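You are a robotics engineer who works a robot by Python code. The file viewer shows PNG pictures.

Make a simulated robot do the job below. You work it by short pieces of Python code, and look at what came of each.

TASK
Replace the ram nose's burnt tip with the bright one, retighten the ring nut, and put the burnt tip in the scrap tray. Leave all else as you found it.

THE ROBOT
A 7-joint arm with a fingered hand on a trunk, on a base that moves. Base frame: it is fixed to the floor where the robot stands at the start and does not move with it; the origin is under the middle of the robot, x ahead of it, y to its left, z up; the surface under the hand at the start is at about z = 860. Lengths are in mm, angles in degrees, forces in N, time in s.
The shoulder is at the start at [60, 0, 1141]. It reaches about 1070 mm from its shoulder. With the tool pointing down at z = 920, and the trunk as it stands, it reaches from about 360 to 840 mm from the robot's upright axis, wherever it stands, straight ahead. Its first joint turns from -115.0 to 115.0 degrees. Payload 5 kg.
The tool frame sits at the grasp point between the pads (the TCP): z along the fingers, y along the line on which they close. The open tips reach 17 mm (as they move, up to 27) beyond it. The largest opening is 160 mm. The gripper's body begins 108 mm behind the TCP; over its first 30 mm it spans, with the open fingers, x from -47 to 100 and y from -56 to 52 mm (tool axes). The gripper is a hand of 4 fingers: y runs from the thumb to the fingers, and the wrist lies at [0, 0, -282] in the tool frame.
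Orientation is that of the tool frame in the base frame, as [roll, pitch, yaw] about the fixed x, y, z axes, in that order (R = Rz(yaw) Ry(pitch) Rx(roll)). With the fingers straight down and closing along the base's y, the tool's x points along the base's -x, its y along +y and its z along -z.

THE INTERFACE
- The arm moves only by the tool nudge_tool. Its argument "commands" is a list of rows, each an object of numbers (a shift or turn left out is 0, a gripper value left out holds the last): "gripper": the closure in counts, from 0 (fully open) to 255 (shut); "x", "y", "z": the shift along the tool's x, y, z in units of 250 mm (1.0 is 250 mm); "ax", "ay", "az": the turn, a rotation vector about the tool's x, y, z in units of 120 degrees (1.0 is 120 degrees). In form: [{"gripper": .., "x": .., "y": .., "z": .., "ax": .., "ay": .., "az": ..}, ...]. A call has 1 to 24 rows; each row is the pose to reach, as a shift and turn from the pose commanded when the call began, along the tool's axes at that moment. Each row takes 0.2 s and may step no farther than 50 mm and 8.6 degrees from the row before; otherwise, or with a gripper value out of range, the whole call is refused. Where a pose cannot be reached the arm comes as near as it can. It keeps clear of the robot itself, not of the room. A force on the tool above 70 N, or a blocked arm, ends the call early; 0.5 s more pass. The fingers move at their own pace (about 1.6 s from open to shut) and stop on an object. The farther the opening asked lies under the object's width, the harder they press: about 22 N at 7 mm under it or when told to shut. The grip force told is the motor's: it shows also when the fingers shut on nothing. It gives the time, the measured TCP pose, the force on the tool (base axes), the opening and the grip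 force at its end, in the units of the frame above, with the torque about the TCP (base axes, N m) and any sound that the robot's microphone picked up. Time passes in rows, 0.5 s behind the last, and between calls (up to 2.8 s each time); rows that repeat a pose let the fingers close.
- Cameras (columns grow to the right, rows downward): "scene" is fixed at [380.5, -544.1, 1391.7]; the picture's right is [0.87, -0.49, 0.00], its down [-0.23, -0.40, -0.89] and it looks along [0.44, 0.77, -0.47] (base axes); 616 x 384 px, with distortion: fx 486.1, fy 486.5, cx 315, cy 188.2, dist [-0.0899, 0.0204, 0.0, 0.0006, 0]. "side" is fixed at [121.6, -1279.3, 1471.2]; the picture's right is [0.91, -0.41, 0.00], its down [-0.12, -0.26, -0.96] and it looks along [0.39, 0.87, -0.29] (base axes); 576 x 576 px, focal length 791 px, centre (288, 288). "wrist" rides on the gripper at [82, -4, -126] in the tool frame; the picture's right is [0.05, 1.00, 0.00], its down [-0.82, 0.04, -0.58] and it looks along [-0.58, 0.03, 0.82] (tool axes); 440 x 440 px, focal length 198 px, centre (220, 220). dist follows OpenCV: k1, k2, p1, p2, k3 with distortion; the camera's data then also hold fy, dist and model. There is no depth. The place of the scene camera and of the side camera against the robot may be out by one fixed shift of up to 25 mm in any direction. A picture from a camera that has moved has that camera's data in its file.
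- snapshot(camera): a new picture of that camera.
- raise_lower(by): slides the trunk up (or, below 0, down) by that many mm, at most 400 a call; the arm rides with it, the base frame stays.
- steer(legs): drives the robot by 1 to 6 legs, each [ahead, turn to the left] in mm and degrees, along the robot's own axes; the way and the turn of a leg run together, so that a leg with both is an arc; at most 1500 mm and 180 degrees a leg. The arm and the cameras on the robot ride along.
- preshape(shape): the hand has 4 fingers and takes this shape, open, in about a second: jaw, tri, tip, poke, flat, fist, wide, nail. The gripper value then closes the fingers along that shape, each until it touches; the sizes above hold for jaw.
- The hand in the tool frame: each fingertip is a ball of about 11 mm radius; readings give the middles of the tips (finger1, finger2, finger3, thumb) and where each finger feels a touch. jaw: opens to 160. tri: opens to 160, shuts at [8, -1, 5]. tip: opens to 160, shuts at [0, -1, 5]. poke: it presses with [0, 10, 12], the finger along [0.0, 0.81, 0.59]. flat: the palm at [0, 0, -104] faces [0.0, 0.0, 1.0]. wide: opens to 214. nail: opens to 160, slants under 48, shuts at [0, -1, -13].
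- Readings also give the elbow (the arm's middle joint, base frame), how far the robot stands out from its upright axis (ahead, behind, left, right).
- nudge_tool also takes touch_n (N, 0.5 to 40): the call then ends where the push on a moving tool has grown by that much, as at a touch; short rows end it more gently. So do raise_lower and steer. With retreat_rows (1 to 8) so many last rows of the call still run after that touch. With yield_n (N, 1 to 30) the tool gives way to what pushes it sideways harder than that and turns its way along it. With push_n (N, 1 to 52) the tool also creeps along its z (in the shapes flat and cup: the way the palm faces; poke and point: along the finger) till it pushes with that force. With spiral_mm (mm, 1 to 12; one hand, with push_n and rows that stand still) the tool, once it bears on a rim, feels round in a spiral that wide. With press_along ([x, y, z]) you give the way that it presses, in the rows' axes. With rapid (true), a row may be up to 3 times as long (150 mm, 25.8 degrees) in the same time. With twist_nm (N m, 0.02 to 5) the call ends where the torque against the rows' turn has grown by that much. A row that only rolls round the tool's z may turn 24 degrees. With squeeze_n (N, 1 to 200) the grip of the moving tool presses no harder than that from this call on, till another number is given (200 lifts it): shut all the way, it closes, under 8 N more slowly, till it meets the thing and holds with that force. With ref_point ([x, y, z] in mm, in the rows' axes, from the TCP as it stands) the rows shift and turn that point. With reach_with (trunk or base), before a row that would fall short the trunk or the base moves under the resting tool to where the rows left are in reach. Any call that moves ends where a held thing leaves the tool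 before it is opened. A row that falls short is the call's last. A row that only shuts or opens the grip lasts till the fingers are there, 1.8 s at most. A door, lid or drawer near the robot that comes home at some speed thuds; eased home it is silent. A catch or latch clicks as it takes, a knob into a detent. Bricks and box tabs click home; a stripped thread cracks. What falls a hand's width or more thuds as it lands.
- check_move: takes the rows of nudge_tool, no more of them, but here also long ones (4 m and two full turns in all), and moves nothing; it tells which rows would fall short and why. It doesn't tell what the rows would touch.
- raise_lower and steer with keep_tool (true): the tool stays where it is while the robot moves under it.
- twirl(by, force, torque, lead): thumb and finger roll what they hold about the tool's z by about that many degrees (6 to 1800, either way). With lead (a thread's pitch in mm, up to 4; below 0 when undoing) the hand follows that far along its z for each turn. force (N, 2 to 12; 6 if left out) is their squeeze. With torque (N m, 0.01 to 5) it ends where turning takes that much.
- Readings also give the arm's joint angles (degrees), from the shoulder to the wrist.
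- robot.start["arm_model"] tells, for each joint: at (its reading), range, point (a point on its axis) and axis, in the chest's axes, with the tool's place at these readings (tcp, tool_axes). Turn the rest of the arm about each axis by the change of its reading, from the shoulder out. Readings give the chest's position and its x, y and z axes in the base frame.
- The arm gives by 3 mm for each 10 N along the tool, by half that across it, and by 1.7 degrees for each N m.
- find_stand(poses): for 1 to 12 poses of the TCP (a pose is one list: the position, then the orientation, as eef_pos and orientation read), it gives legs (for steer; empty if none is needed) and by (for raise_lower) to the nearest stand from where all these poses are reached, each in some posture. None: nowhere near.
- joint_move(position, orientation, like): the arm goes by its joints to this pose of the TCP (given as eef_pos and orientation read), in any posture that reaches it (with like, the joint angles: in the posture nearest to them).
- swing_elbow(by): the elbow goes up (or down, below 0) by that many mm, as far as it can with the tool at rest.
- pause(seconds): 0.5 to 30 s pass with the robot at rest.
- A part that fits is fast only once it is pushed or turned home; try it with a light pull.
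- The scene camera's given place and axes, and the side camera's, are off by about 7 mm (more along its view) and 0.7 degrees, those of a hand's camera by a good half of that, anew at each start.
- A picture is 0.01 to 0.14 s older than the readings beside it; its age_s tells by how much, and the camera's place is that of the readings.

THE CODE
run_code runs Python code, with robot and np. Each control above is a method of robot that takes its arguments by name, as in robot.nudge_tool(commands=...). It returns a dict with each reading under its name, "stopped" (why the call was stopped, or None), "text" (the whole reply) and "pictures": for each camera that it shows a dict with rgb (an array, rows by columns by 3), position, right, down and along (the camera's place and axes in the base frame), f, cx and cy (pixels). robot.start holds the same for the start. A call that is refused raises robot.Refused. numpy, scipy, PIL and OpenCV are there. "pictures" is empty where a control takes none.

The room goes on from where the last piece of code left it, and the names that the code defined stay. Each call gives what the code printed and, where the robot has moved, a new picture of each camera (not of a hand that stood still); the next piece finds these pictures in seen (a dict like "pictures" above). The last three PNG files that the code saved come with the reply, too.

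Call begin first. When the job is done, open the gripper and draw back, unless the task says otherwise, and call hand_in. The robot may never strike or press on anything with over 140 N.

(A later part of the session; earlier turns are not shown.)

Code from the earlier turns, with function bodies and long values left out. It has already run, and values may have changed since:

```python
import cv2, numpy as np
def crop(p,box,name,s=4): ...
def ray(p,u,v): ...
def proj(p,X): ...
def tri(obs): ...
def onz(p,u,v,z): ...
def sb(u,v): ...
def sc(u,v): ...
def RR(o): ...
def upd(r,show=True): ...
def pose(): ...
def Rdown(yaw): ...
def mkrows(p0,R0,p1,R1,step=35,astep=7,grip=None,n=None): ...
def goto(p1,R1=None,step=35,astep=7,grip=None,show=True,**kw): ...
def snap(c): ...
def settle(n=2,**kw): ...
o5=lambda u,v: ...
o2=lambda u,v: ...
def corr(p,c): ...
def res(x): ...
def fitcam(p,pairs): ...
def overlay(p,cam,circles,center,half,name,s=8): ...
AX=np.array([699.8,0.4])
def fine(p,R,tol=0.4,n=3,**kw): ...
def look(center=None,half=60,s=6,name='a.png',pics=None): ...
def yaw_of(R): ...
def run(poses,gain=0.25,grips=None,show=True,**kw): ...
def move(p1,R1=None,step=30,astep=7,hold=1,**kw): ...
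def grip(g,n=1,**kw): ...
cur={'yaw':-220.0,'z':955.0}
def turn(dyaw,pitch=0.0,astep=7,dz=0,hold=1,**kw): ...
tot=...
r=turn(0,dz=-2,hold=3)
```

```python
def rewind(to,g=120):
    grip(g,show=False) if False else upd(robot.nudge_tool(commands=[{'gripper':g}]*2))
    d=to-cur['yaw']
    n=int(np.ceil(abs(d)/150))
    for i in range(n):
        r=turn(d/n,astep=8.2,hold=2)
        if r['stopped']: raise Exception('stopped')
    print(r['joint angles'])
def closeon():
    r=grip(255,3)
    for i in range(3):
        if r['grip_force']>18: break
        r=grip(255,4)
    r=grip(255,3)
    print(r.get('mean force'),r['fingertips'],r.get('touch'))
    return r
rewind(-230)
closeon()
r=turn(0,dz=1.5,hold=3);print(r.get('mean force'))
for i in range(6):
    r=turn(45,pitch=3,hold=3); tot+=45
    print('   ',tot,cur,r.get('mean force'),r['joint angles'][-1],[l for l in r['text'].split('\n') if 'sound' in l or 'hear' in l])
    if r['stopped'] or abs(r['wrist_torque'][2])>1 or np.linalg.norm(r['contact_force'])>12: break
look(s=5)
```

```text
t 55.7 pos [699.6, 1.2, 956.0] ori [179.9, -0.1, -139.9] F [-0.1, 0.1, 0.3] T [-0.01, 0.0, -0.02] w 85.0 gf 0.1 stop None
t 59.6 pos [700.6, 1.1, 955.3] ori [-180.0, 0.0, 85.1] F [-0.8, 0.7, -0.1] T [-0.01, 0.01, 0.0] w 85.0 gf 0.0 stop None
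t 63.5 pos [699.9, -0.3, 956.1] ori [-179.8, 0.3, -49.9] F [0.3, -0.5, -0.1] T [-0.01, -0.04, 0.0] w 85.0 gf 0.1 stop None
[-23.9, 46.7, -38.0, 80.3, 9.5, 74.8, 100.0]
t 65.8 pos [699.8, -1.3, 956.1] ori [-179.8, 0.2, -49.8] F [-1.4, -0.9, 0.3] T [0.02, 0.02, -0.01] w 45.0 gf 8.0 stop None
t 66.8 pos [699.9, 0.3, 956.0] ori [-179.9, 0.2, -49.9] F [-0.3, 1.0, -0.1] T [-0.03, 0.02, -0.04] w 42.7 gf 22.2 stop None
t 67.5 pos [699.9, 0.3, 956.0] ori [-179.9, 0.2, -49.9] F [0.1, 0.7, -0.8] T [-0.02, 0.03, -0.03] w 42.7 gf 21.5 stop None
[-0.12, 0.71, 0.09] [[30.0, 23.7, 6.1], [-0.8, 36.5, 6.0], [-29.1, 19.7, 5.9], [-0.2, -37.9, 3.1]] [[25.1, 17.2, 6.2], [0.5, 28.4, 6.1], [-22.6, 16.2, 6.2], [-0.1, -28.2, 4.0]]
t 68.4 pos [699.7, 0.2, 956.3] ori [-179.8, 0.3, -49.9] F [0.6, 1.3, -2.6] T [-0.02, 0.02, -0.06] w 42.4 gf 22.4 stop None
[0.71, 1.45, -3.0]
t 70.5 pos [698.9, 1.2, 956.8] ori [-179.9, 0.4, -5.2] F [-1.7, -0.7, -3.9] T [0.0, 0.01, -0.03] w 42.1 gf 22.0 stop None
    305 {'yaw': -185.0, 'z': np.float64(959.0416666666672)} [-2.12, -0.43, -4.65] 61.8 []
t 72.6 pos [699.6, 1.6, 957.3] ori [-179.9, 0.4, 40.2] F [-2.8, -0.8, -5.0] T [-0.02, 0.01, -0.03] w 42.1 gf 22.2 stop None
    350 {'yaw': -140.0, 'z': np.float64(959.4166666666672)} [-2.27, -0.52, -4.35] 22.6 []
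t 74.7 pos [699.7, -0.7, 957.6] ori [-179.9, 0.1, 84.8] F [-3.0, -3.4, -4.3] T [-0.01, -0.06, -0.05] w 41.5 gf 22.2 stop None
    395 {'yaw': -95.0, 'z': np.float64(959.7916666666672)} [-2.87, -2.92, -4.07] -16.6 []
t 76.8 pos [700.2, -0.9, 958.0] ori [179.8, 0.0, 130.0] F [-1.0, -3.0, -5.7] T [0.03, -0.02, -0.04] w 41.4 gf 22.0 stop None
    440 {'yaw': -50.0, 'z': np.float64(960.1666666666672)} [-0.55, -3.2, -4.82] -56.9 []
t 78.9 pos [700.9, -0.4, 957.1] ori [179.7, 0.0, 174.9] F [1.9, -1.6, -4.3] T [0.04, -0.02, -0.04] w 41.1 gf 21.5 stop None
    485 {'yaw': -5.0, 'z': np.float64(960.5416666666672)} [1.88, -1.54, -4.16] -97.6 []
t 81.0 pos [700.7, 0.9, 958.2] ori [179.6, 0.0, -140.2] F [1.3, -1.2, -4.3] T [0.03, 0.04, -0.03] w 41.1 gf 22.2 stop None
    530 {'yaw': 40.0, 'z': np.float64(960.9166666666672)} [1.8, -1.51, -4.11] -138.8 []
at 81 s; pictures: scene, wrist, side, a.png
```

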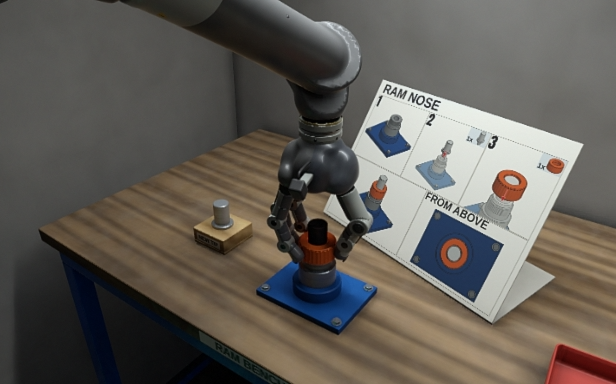

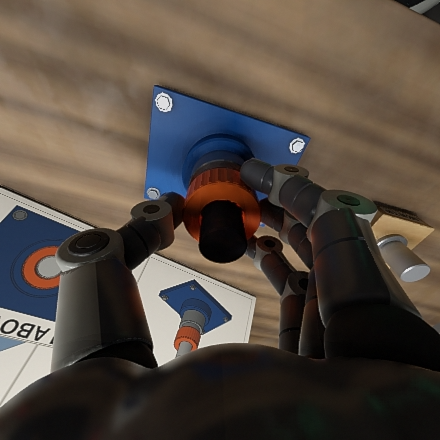

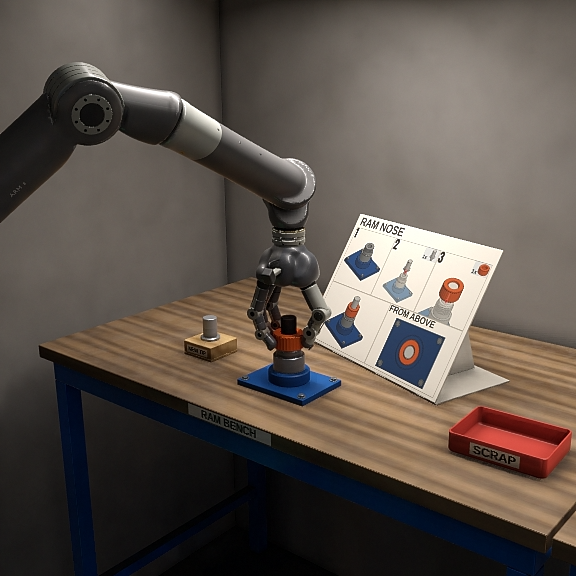

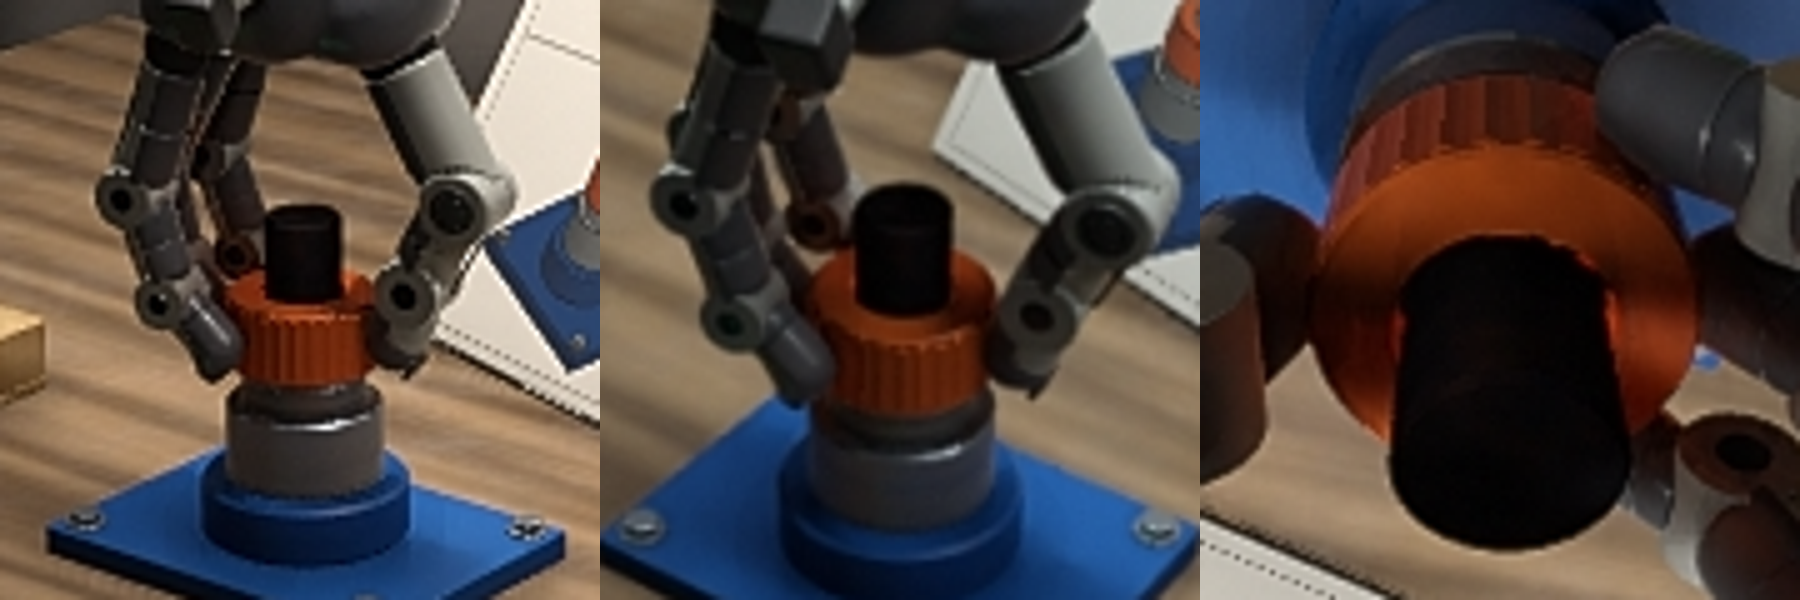

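```python
turn(0,dz=-2.0,hold=2)
rewind(-230)
closeon()
r=turn(0,dz=1.5,hold=3);print(r.get('mean force'))
def undo(n=6,pitch=2.5):
    global tot
    for i in range(n):
        r=turn(45,pitch=pitch,hold=3); tot+=45
        print('   ',tot,cur,r.get('mean force'),r['joint angles'][-1],[l for l in r['text'].split('\n') if 'sound' in l or 'hear' in l])
        if r['stopped'] or abs(r['wrist_torque'][2])>1 or np.linalg.norm(r['contact_force'])>12: break
undo()
look(s=5)
```

```text
t 81.7 pos [700.6, 1.0, 958.1] ori [179.7, 0.1, -140.2] F [4.8, -2.4, -1.8] T [0.04, -0.01, -0.05] w 41.1 gf 21.8 stop None
t 84.2 pos [700.8, 1.0, 957.9] ori [179.6, 0.0, -140.2] F [-0.1, 0.3, 0.0] T [-0.01, -0.01, -0.03] w 85.0 gf 0.0 stop None
t 88.0 pos [700.8, 1.0, 958.2] ori [-179.9, -0.3, 84.8] F [0.2, 0.5, -0.2] T [0.0, 0.0, 0.0] w 85.0 gf 0.1 stop None
t 91.9 pos [699.9, 0.1, 958.8] ori [179.7, 0.2, -50.0] F [0.4, -0.2, -0.1] T [0.0, 0.0, -0.03] w 85.0 gf 0.1 stop None
[-23.5, 46.5, -37.4, 80.0, 8.4, 75.0, 100.6]
t 94.2 pos [699.4, -0.2, 959.1] ori [179.7, 0.2, -49.9] F [-1.1, -0.3, -0.5] T [-0.02, 0.04, 0.01] w 44.4 gf 7.5 stop None
t 95.7 pos [699.7, 0.3, 958.6] ori [179.6, 0.3, -49.9] F [0.6, 1.6, -1.4] T [0.01, 0.02, -0.07] w 42.8 gf 22.1 stop None
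t 96.4 pos [699.7, 0.3, 958.6] ori [179.6, 0.3, -49.9] F [0.1, 2.2, -1.6] T [0.0, 0.01, -0.1] w 42.8 gf 22.0 stop None
[0.49, 1.52, -1.59] [[29.5, 23.0, 5.4], [0.4, 37.1, 6.2], [-29.9, 18.6, 6.5], [-0.9, -38.4, 4.6]] [[23.9, 16.9, 5.8], [1.6, 29.0, 6.5], [-23.4, 14.8, 5.4], [-0.9, -28.3, 4.1]]
t 97.3 pos [699.7, 0.3, 958.8] ori [179.6, 0.3, -49.9] F [0.6, 2.5, -3.8] T [0.03, 0.05, -0.06] w 42.9 gf 21.8 stop None
[0.81, 2.48, -4.19]
t 99.6 pos [698.2, 0.2, 958.6] ori [-180.0, 0.4, -5.2] F [-2.6, 0.6, -7.3] T [-0.11, 0.07, -0.1] w 42.8 gf 21.9 stop None
    575 {'yaw': -185.0, 'z': np.float64(960.7291666666672)} [-2.18, 0.49, -7.43] 62.3 []
t 101.7 pos [698.5, -0.2, 958.3] ori [179.9, 0.1, 39.7] F [-4.4, -0.6, -5.6] T [-0.1, 0.01, -0.07] w 41.9 gf 22.0 stop None
    620 {'yaw': -140.0, 'z': np.float64(961.0416666666672)} [-4.43, -0.67, -5.31] 23.4 []
t 103.8 pos [700.6, -1.7, 960.7] ori [180.0, -0.1, 84.6] F [-1.7, -1.3, -6.8] T [-0.07, -0.11, -0.07] w 42.0 gf 22.1 stop None
    665 {'yaw': -95.0, 'z': np.float64(961.3541666666672)} [-1.66, -1.81, -6.09] -16.6 []
t 105.9 pos [700.9, -1.3, 959.9] ori [179.9, 0.1, 130.0] F [0.3, -3.6, -6.2] T [-0.02, -0.1, -0.02] w 42.0 gf 22.4 stop None
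    710 {'yaw': -50.0, 'z': np.float64(961.6666666666672)} [-0.59, -3.42, -6.34] -56.8 []
t 108.0 pos [700.3, 0.3, 959.5] ori [179.8, 0.2, 174.8] F [2.4, -2.7, -8.5] T [-0.01, -0.05, 0.0] w 42.0 gf 22.0 stop None
    755 {'yaw': -5.0, 'z': np.float64(961.9791666666672)} [2.24, -2.18, -8.68] -97.4 []
t 110.1 pos [701.5, 0.3, 960.0] ori [179.6, 0.2, -139.9] F [2.4, -0.7, -8.2] T [0.0, 0.02, -0.03] w 42.0 gf 22.2 stop None
    800 {'yaw': 40.0, 'z': np.float64(962.2916666666672)} [2.66, -0.16, -8.14] -138.8 []
at 110 s; pictures: scene, wrist, side, a.png
```

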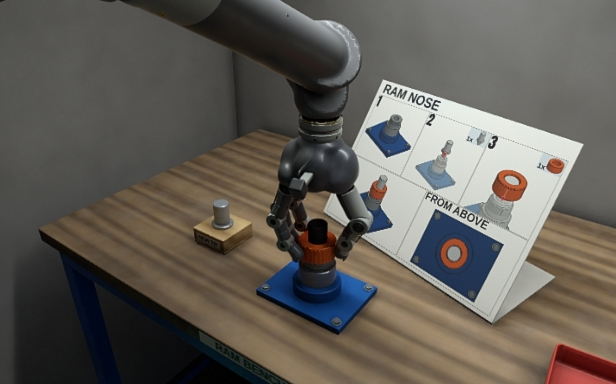

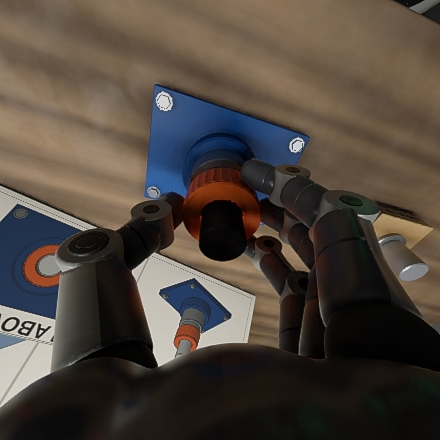

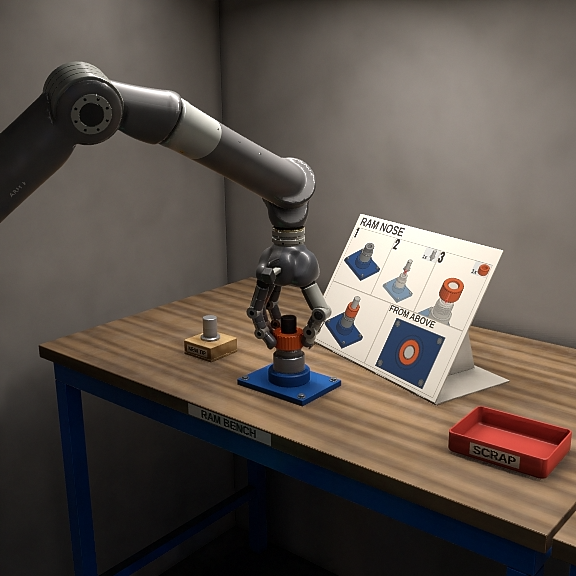

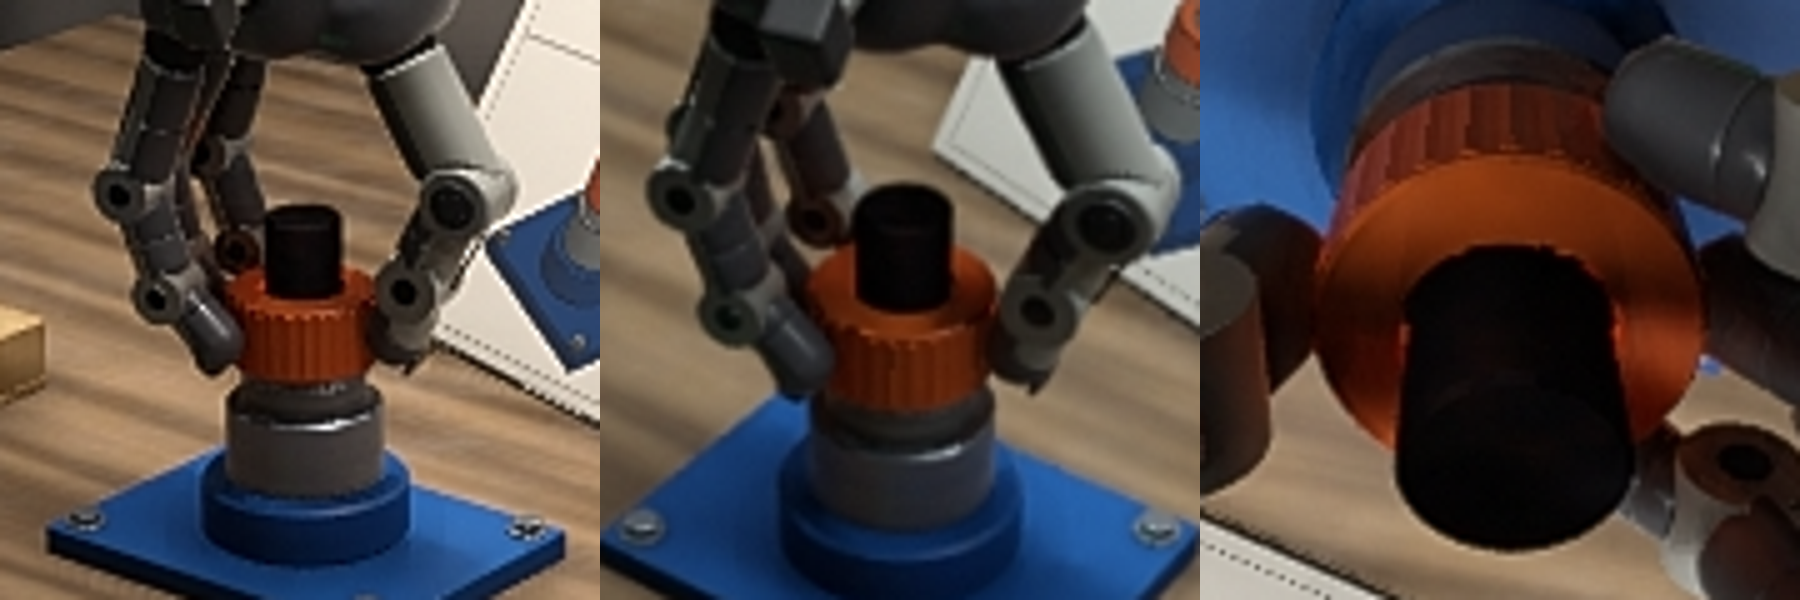

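```python
turn(0,dz=-2.8,hold=2)
rewind(-230)
closeon()
r=turn(0,dz=1.2,hold=3);print(r.get('mean force'))
undo(pitch=2)
look(s=5)
```

```text
t 110.8 pos [701.3, 0.4, 959.8] ori [179.7, 0.3, -139.9] F [3.5, -0.5, -4.4] T [0.1, 0.03, -0.04] w 42.0 gf 21.9 stop None
t 113.7 pos [701.6, 0.5, 959.5] ori [179.8, 0.2, -140.0] F [0.2, -0.3, -0.1] T [-0.01, 0.03, 0.0] w 85.0 gf 0.0 stop None
t 117.5 pos [700.2, 0.2, 959.4] ori [180.0, 0.0, 84.7] F [0.0, -0.6, -0.4] T [0.0, 0.03, -0.02] w 85.0 gf 0.0 stop None
t 121.4 pos [699.8, -0.3, 959.6] ori [-180.0, 0.3, -50.0] F [-0.1, -0.9, 0.5] T [-0.03, -0.03, 0.01] w 85.0 gf 0.1 stop None
[-23.1, 46.1, -36.8, 80.2, 8.2, 74.9, 100.6]
t 123.7 pos [699.6, 0.7, 957.9] ori [180.0, 0.3, -49.8] F [-2.0, -0.7, 1.0] T [-0.03, 0.0, -0.05] w 43.3 gf 11.4 stop None
t 124.7 pos [699.7, 1.6, 958.0] ori [179.9, 0.3, -49.8] F [0.4, 1.0, 0.4] T [-0.01, 0.06, -0.05] w 42.8 gf 22.1 stop None
t 125.4 pos [699.7, 1.6, 958.0] ori [179.9, 0.3, -49.8] F [0.4, 0.4, 0.1] T [-0.04, 0.0, -0.05] w 42.8 gf 21.9 stop None
[0.59, 0.7, -0.13] [[30.2, 23.1, 6.4], [0.5, 36.9, 6.0], [-29.7, 18.6, 5.4], [0.4, -38.1, 4.3]] [[23.8, 17.4, 6.2], [0.5, 29.2, 5.8], [-23.3, 15.6, 6.0], [-0.5, -29.1, 4.8]]
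t 126.3 pos [699.7, 1.6, 958.0] ori [179.9, 0.3, -49.8] F [-0.4, 0.6, -0.5] T [-0.01, 0.0, -0.06] w 42.8 gf 21.9 stop None
[0.14, 0.52, -0.13]
t 128.4 pos [698.2, -0.2, 958.9] ori [179.9, 0.2, -4.8] F [-2.8, -2.2, -3.5] T [-0.11, 0.06, -0.06] w 41.9 gf 22.5 stop None
    845 {'yaw': -185.0, 'z': np.float64(960.9416666666673)} [-4.1, -1.22, -2.93] 62.2 []
t 130.5 pos [698.7, 0.6, 960.4] ori [179.8, 0.2, 40.0] F [-3.0, -1.0, -3.9] T [-0.1, 0.01, -0.05] w 42.1 gf 22.4 stop None
    890 {'yaw': -140.0, 'z': np.float64(961.1916666666673)} [-3.11, -1.82, -3.6] 23.5 []
t 132.6 pos [699.8, -1.0, 959.4] ori [179.9, 0.1, 85.3] F [-1.5, -3.5, -4.7] T [-0.06, -0.02, -0.06] w 42.0 gf 22.1 stop None
    935 {'yaw': -95.0, 'z': np.float64(961.4416666666673)} [-0.93, -2.22, -4.54] -16.5 []
t 134.7 pos [700.2, -0.6, 960.1] ori [-180.0, 0.3, 130.3] F [1.1, -3.9, -5.1] T [-0.01, -0.09, -0.04] w 42.0 gf 22.0 stop None
    980 {'yaw': -50.0, 'z': np.float64(961.6916666666673)} [0.75, -4.2, -4.52] -56.6 []
t 136.8 pos [700.7, -0.2, 960.2] ori [179.8, 0.3, 174.9] F [2.4, -1.2, -3.5] T [0.03, 0.02, -0.03] w 42.0 gf 22.0 stop None
    1025 {'yaw': -5.0, 'z': np.float64(961.9416666666673)} [1.97, -2.56, -2.09] -97.1 []
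t 138.9 pos [700.6, 0.7, 960.9] ori [179.9, 0.2, -140.2] F [3.5, -0.9, -4.7] T [0.07, 0.0, -0.04] w 42.0 gf 21.7 stop None
    1070 {'yaw': 40.0, 'z': np.float64(962.1916666666673)} [3.65, -0.93, -4.69] -138.2 []
at 139 s; pictures: scene, wrist, side, a.png
```

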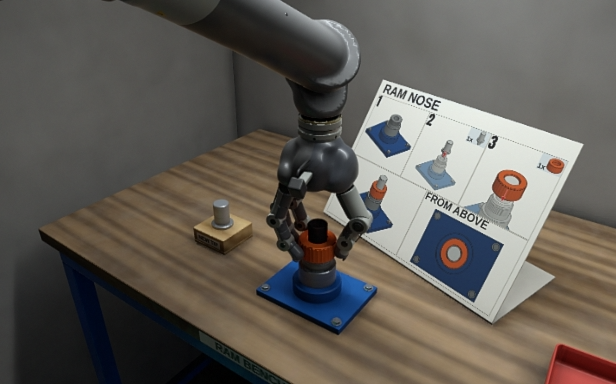

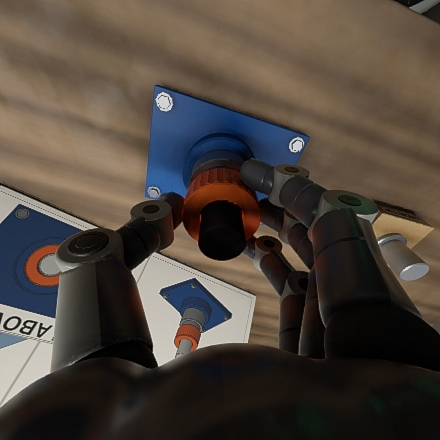

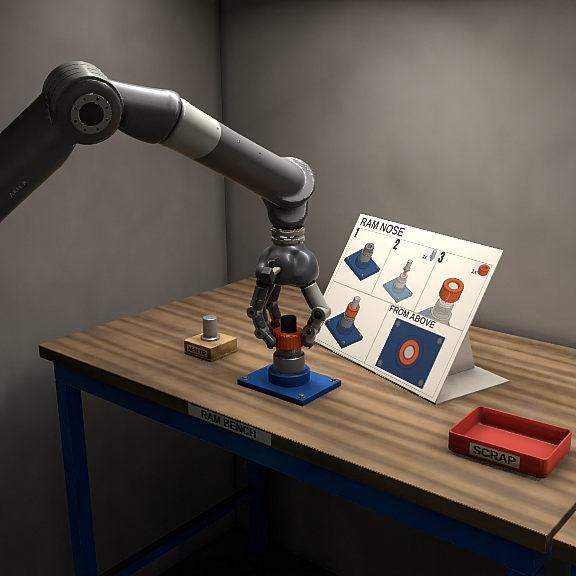

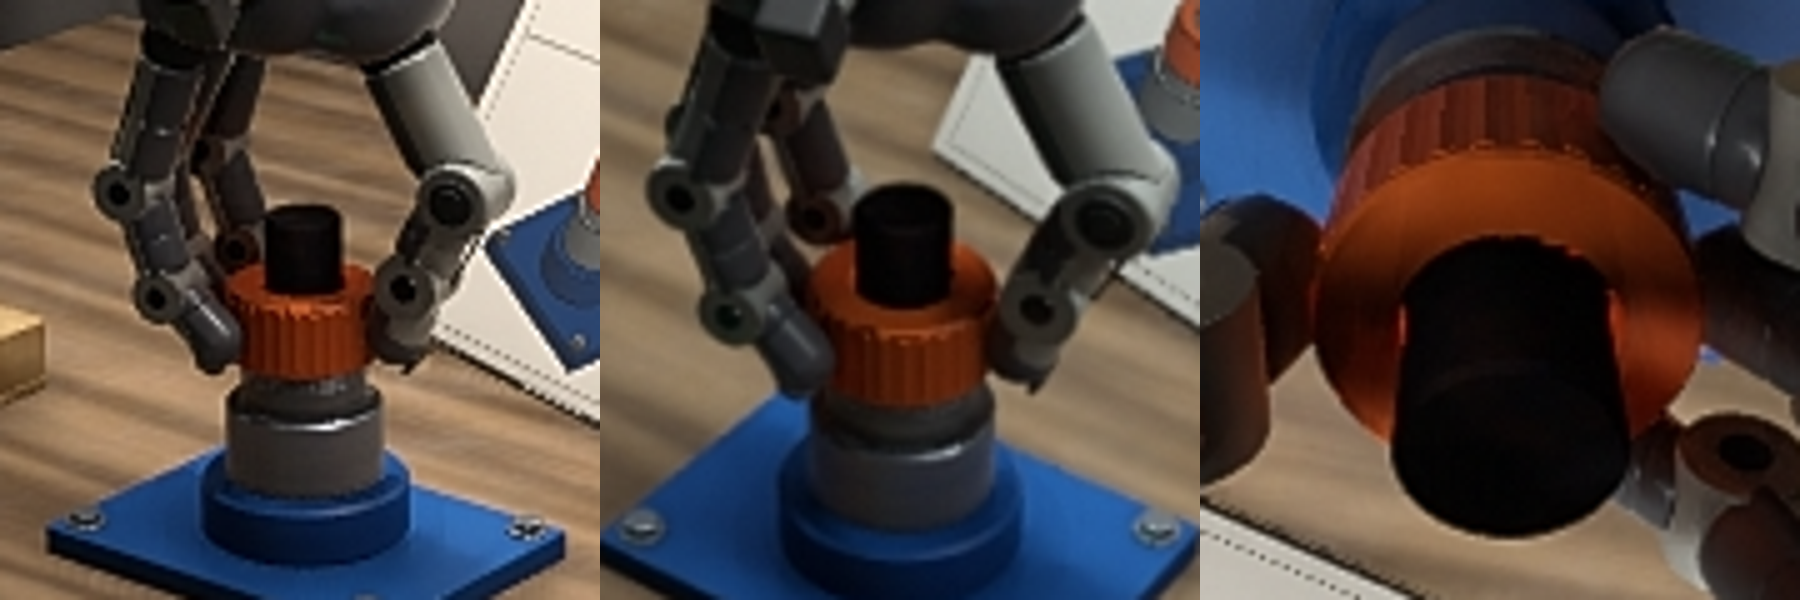

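```python
turn(0,dz=-1.2,hold=2)
rewind(-230)
closeon()
r=turn(0,dz=1.4,hold=3);print(r.get('mean force'))
undo(pitch=2)
look(s=5)
```

```text
t 139.6 pos [700.7, 0.7, 960.7] ori [179.9, 0.1, -140.3] F [2.7, -0.6, -2.1] T [0.05, 0.02, -0.01] w 42.0 gf 22.0 stop None
t 141.2 pos [699.2, 1.3, 960.8] ori [180.0, 0.2, -139.7] F [0.2, -0.1, 0.3] T [-0.04, -0.04, -0.04] w 85.4 gf 0.0 stop None
t 145.1 pos [699.5, 1.8, 960.2] ori [179.9, 0.0, 85.0] F [0.6, 0.2, 0.8] T [-0.02, 0.04, 0.0] w 85.4 gf 0.1 stop None
t 149.0 pos [701.3, 1.2, 961.3] ori [-180.0, 0.4, -50.1] F [-0.1, 0.2, 0.6] T [0.02, -0.03, 0.0] w 85.4 gf 0.1 stop None
[-22.9, 46.0, -36.5, 79.9, 7.7, 75.1, 101.1]
t 151.3 pos [700.9, 0.7, 961.4] ori [-180.0, 0.4, -50.0] F [-1.7, -0.8, 0.5] T [-0.02, 0.02, 0.0] w 45.2 gf 12.0 stop None
t 152.3 pos [700.3, 0.4, 960.2] ori [179.7, 0.3, -50.1] F [-0.8, -0.9, -0.4] T [-0.08, 0.0, -0.05] w 42.9 gf 21.5 stop None
t 153.0 pos [700.3, 0.4, 960.2] ori [179.7, 0.3, -50.1] F [-0.4, 0.4, -0.7] T [-0.03, 0.01, -0.04] w 42.9 gf 21.7 stop None
[0.29, -0.28, -0.02] [[29.7, 22.3, 6.5], [-0.2, 37.0, 5.6], [-30.0, 20.9, 5.0], [0.0, -38.3, 2.9]] [[24.4, 16.5, 6.0], [1.6, 29.3, 5.5], [-22.1, 15.9, 5.4], [-1.2, -28.5, 3.8]]
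t 153.9 pos [700.3, 0.4, 960.4] ori [179.7, 0.3, -50.1] F [-0.6, 0.2, -1.7] T [-0.04, 0.05, -0.05] w 42.5 gf 21.6 stop None
[-0.77, -0.17, -2.48]
t 156.0 pos [700.2, 0.3, 960.8] ori [179.8, 0.2, -5.2] F [-1.1, -1.2, -2.4] T [-0.08, 0.09, -0.01] w 42.2 gf 22.5 stop None
    1115 {'yaw': -185.0, 'z': np.float64(962.6416666666672)} [-1.81, -0.79, -2.01] 62.9 []
t 158.1 pos [700.2, -0.2, 961.1] ori [179.9, 0.2, 40.2] F [-3.5, -2.6, -1.4] T [-0.07, -0.04, -0.01] w 42.1 gf 22.0 stop None
    1160 {'yaw': -140.0, 'z': np.float64(962.8916666666672)} [-2.78, -2.03, -2.17] 23.4 []
t 160.2 pos [699.7, -0.6, 961.1] ori [-179.9, 0.2, 85.1] F [-0.9, -2.5, -3.7] T [-0.08, -0.15, -0.05] w 42.0 gf 22.5 stop None
    1205 {'yaw': -95.0, 'z': np.float64(963.1416666666672)} [-1.13, -2.81, -3.78] -16.4 []
t 162.3 pos [700.2, -0.7, 961.2] ori [179.9, 0.0, 130.1] F [-1.7, -2.5, -1.0] T [0.03, -0.09, -0.03] w 42.0 gf 22.1 stop None
    1250 {'yaw': -50.0, 'z': np.float64(963.3916666666672)} [-1.91, -2.74, -1.53] -56.7 []
t 164.4 pos [699.1, -0.1, 962.9] ori [179.8, 0.2, 175.2] F [2.3, -2.1, -2.5] T [0.06, -0.05, 0.0] w 42.0 gf 22.1 stop None
    1295 {'yaw': -5.0, 'z': np.float64(963.6416666666672)} [1.73, -2.23, -2.87] -97.5 []
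t 166.5 pos [699.2, 0.3, 963.2] ori [179.7, 0.1, -140.0] F [0.7, -2.4, -3.2] T [0.09, -0.02, -0.06] w 42.1 gf 22.0 stop None
    1340 {'yaw': 40.0, 'z': np.float64(963.8916666666672)} [1.72, -2.14, -3.5] -138.8 []
at 167 s; pictures: scene, wrist, side, a.png
```

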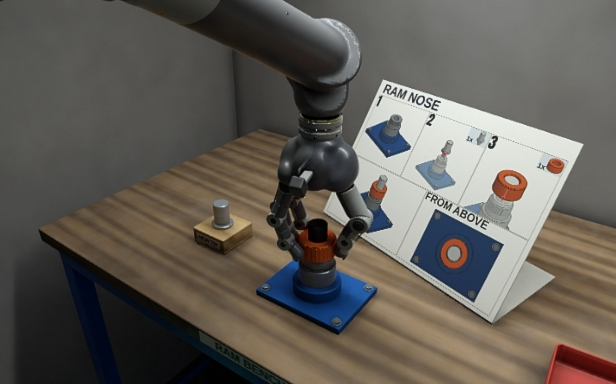

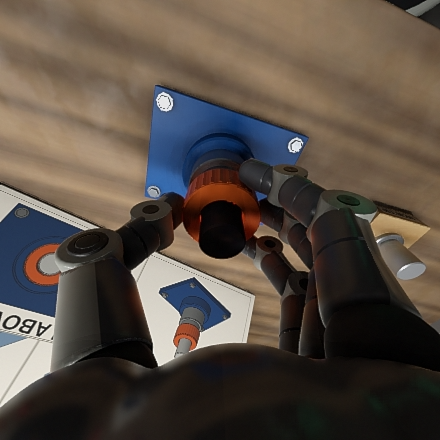

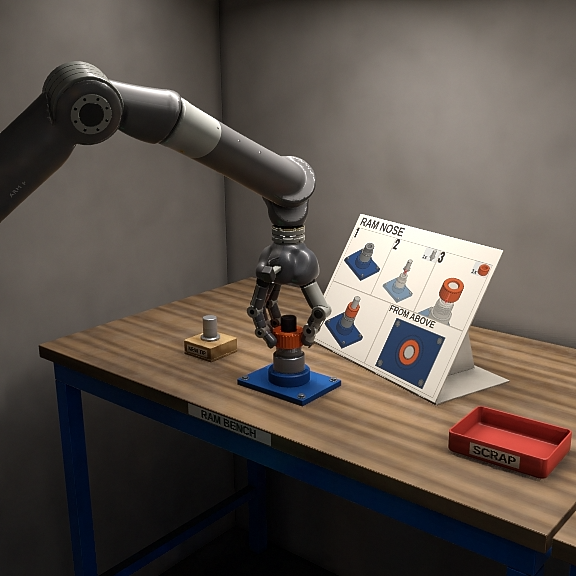

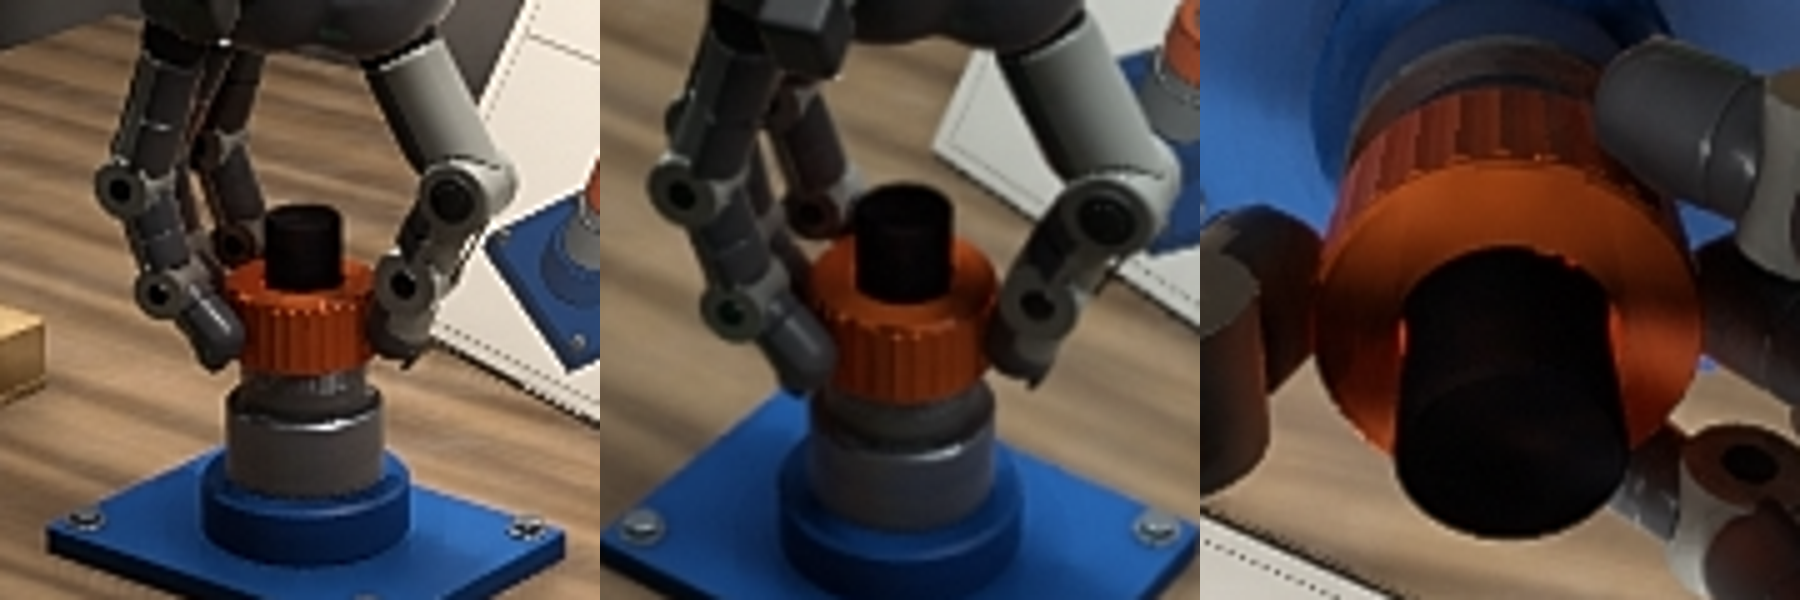

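```python
r=turn(0,dz=2,hold=3);print(r.get('mean force'))
if r['mean force'][2]<-4:
    turn(0,dz=-3.2,hold=2)
    rewind(-230)
    closeon()
    r=turn(0,dz=2,hold=3);print(r.get('mean force'))
    undo(pitch=2)
look(s=5)
```

```text
t 167.4 pos [699.2, 0.3, 963.3] ori [179.7, 0.1, -140.0] F [1.9, -2.9, -5.0] T [0.02, 0.0, -0.05] w 42.1 gf 22.5 stop None
[2.0, -2.02, -4.81]
t 168.1 pos [699.2, 0.3, 963.0] ori [179.7, 0.1, -140.0] F [2.4, -1.4, -0.5] T [0.04, -0.01, -0.03] w 42.1 gf 22.3 stop None
t 169.7 pos [699.6, 0.0, 962.0] ori [179.8, 0.1, -140.0] F [-0.5, 0.2, 0.1] T [0.01, 0.0, 0.0] w 84.9 gf 0.2 stop None
t 173.6 pos [700.1, 0.3, 961.9] ori [-179.9, 0.0, 85.0] F [0.1, -0.9, 0.0] T [-0.02, -0.02, 0.01] w 84.8 gf 0.0 stop None
t 177.5 pos [698.8, 1.9, 961.9] ori [179.8, 0.1, -50.3] F [0.7, -0.4, 0.1] T [0.01, 0.0, 0.0] w 84.8 gf 0.0 stop None
[-23.0, 45.8, -36.4, 79.9, 7.2, 75.2, 101.5]
t 179.8 pos [698.7, 1.7, 961.8] ori [179.7, 0.1, -50.2] F [-0.4, -1.2, -0.3] T [0.01, 0.02, 0.02] w 45.4 gf 2.9 stop None
t 180.8 pos [699.1, 2.0, 961.9] ori [179.7, 0.1, -50.3] F [-0.1, 0.5, 0.5] T [-0.01, 0.03, -0.05] w 42.7 gf 21.8 stop None
t 181.5 pos [699.1, 2.0, 961.9] ori [179.7, 0.2, -50.2] F [0.8, -0.1, -0.4] T [-0.04, 0.07, -0.02] w 42.2 gf 22.4 stop None
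[0.15, 0.01, -0.21] [[30.6, 22.7, 6.0], [0.4, 37.1, 5.3], [-29.7, 19.2, 6.2], [0.0, -37.8, 3.8]] [[24.3, 18.1, 6.3], [1.1, 28.6, 7.2], [-22.7, 15.3, 5.9], [-0.8, -27.7, 3.5]]
t 182.4 pos [699.2, 2.1, 962.2] ori [179.6, 0.3, -50.2] F [-1.2, -0.5, -5.3] T [-0.02, 0.03, -0.05] w 42.2 gf 21.7 stop None
[-0.56, -0.38, -5.15]
t 184.5 pos [697.8, 0.6, 961.7] ori [-179.9, 0.2, -5.1] F [-4.8, 0.5, -2.6] T [-0.08, 0.04, -0.04] w 42.4 gf 21.8 stop None
    1385 {'yaw': -185.0, 'z': np.float64(964.9416666666672)} [-4.06, 0.33, -3.51] 62.6 []
t 186.6 pos [698.6, -1.0, 962.6] ori [179.8, 0.1, 40.2] F [-2.6, -2.2, -3.3] T [-0.04, 0.0, -0.03] w 42.4 gf 22.2 stop None
    1430 {'yaw': -140.0, 'z': np.float64(965.1916666666672)} [-3.38, -2.38, -3.14] 23.4 []
t 188.7 pos [700.7, -0.2, 964.5] ori [-179.9, 0.2, 85.4] F [-1.8, -2.2, -3.0] T [-0.06, 0.05, 0.02] w 42.4 gf 22.0 stop None
    1475 {'yaw': -95.0, 'z': np.float64(965.4416666666672)} [-1.84, -2.06, -2.41] -16.6 []
t 190.8 pos [700.7, -0.1, 964.2] ori [-179.8, 0.1, 129.9] F [1.9, -1.8, -1.6] T [-0.01, -0.05, -0.01] w 42.4 gf 21.8 stop None
    1520 {'yaw': -50.0, 'z': np.float64(965.6916666666672)} [1.44, -1.38, -2.06] -56.6 []
t 192.9 pos [699.9, -0.5, 963.2] ori [179.9, 0.0, 175.4] F [2.6, -2.5, -1.7] T [0.03, 0.01, 0.04] w 41.8 gf 22.3 stop None
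    1565 {'yaw': -5.0, 'z': np.float64(965.9416666666672)} [1.95, -1.91, -1.65] -97.7 []
t 195.0 pos [700.4, 1.0, 964.9] ori [179.9, -0.1, -139.8] F [1.3, -2.5, -2.2] T [-0.03, -0.03, -0.01] w 41.7 gf 21.7 stop None
    1610 {'yaw': 40.0, 'z': np.float64(966.1916666666672)} [1.24, -1.49, -2.27] -138.9 []
at 195 s; pictures: scene, wrist, side, a.png
```

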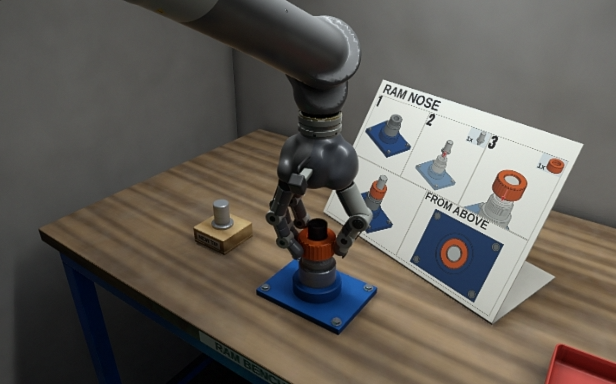

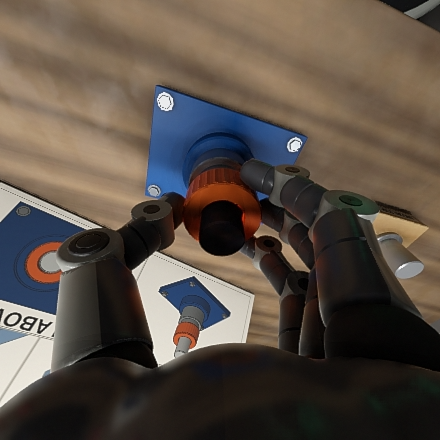

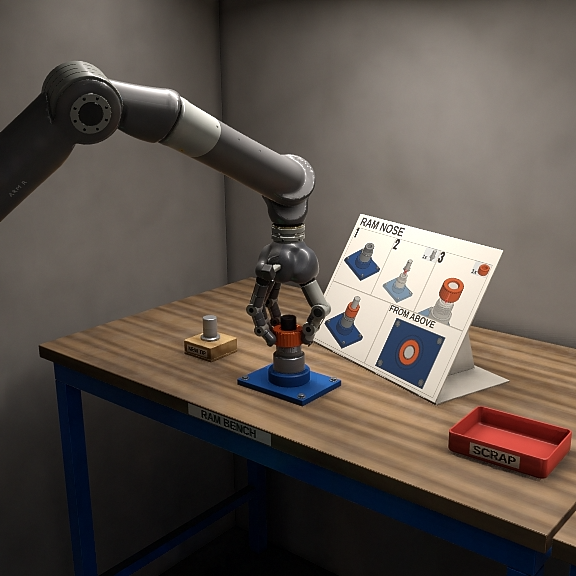

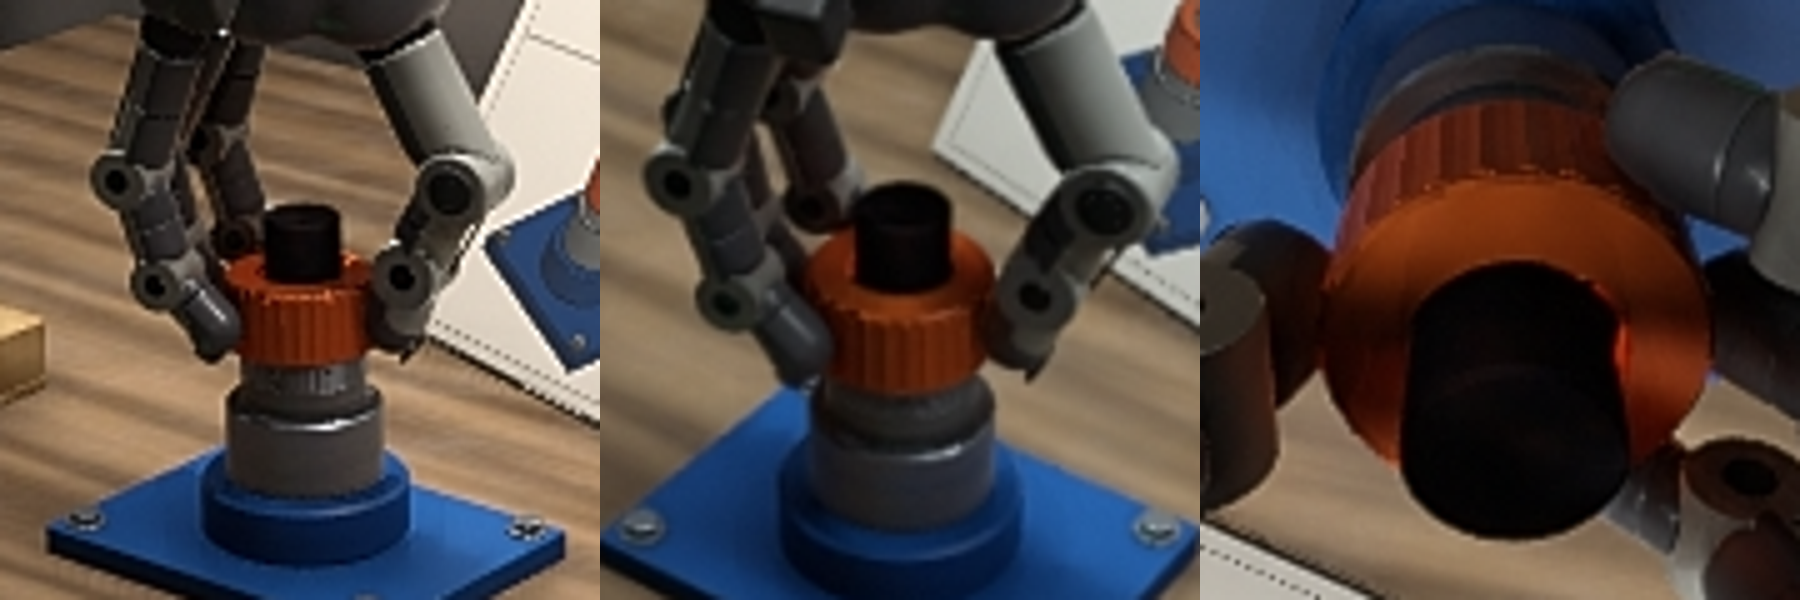

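```python
for i in range(4):
    r=turn(0,dz=2,hold=3);print(cur,r.get('mean force'))
    if r['mean force'][2]<-6: break
look(s=5)
```

```text
t 195.9 pos [698.6, 0.4, 966.9] ori [179.7, -0.2, -140.0] F [0.4, 0.1, -3.3] T [-0.01, 0.01, -0.01] w 41.7 gf 21.5 stop None
{'yaw': 40.0, 'z': np.float64(968.1916666666672)} [0.08, -0.25, -2.15]
t 196.8 pos [700.4, 0.8, 969.6] ori [179.7, -0.2, -140.0] F [0.8, -0.4, -2.1] T [0.0, 0.03, -0.02] w 41.7 gf 22.0 stop None
{'yaw': 40.0, 'z': np.float64(970.1916666666672)} [-0.13, 0.1, -2.25]
t 197.7 pos [701.1, 1.2, 970.7] ori [179.7, -0.2, -140.0] F [0.4, 0.5, -2.3] T [0.01, 0.02, -0.01] w 41.7 gf 21.5 stop None
{'yaw': 40.0, 'z': np.float64(972.1916666666672)} [-0.04, -0.12, -1.93]
t 198.6 pos [700.6, 1.3, 973.7] ori [179.7, -0.2, -140.0] F [0.2, -0.5, -1.1] T [-0.01, -0.01, 0.02] w 41.7 gf 21.4 stop None
{'yaw': 40.0, 'z': np.float64(974.1916666666672)} [-0.3, -0.01, -1.87]
at 199 s; pictures: scene, wrist, side, a.png
```

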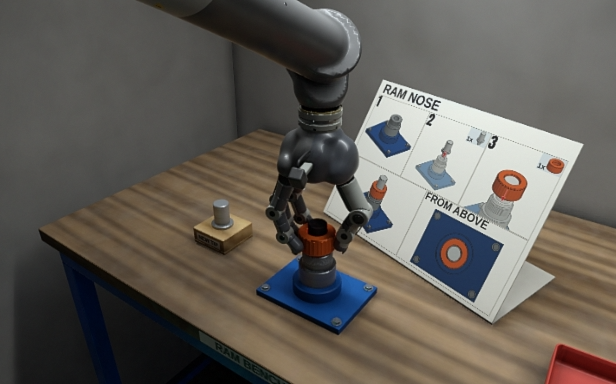

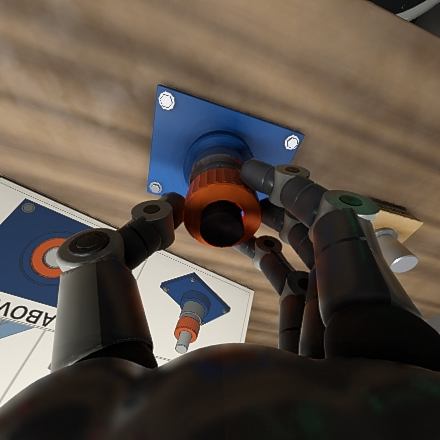

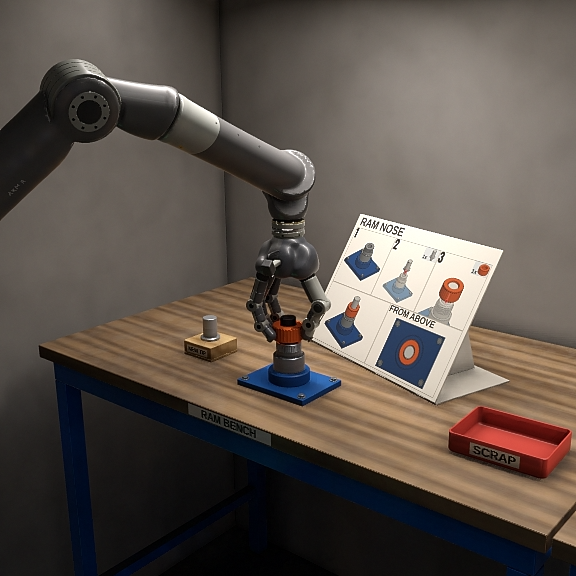

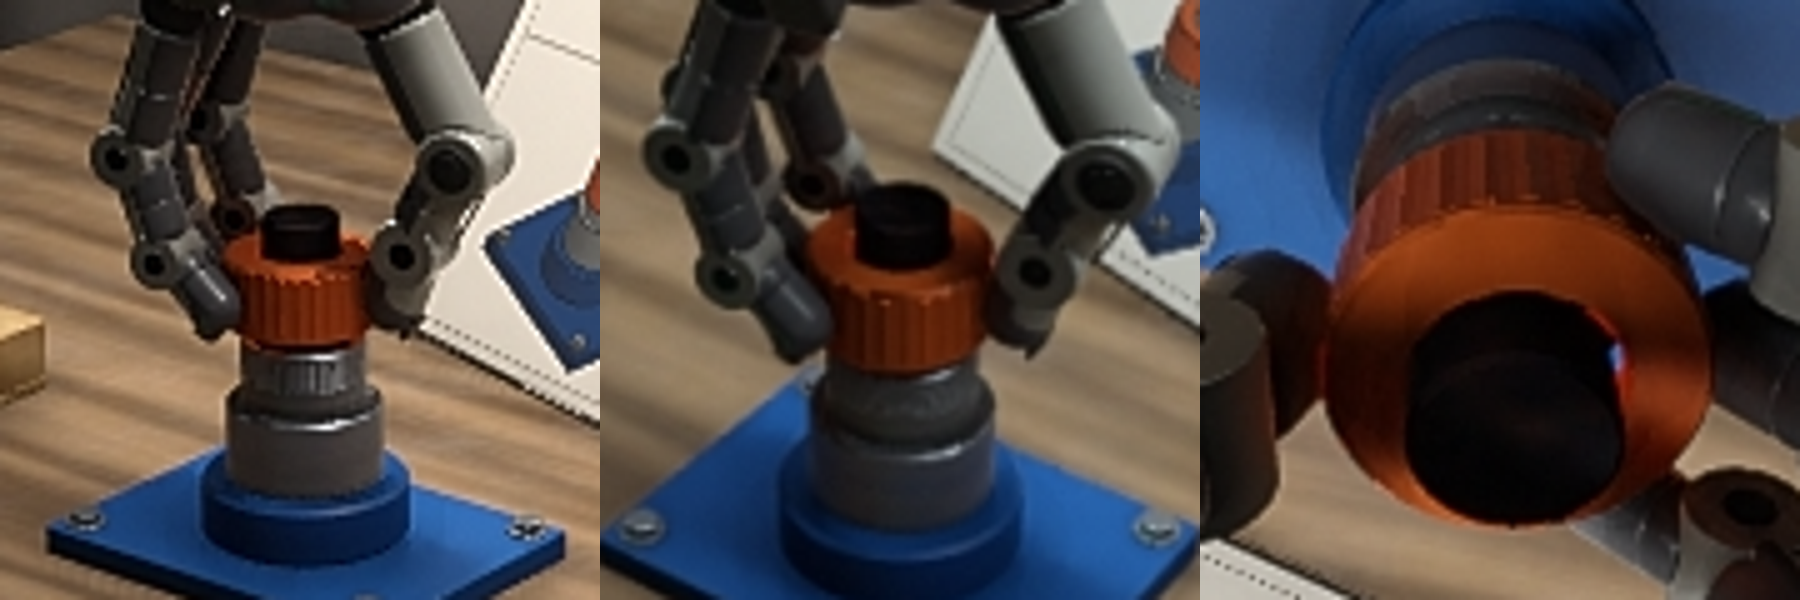

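```python
off=np.array([0.5,-0.7])
move([*(AX+off),975],Rdown(40),gain=0)
r=move([*(AX+off),995],Rdown(40),step=3,gain=0,hold=3,touch_n=4);print(r.get('mean force'))
look(s=5,name='a.png',center=[*AX,980])
if not r['stopped']:
    r=move([*(AX+off),1040],Rdown(40),step=4,gain=0,hold=3,touch_n=4);print(r.get('mean force'))
look(s=5,name='b.png',center=[*AX,990])
```

```text
t 199.1 pos [700.7, 0.8, 975.1] ori [179.7, -0.2, -140.0] F [-0.8, -0.1, -2.9] T [-0.01, 0.0, -0.05] w 41.7 gf 21.9 stop None
t 201.3 pos [701.6, 0.5, 995.5] ori [179.7, -0.2, -140.0] F [-0.4, -1.1, -2.2] T [0.01, -0.04, -0.01] w 41.7 gf 22.1 stop None
[-0.08, -0.03, -2.2]
t 204.5 pos [701.6, -0.0, 1039.1] ori [179.7, -0.2, -140.0] F [0.5, -1.0, -2.4] T [0.03, 0.01, 0.0] w 41.2 gf 22.1 stop None
[0.02, -0.16, -1.96]
at 205 s; pictures: scene, wrist, side, a.png, b.png
```

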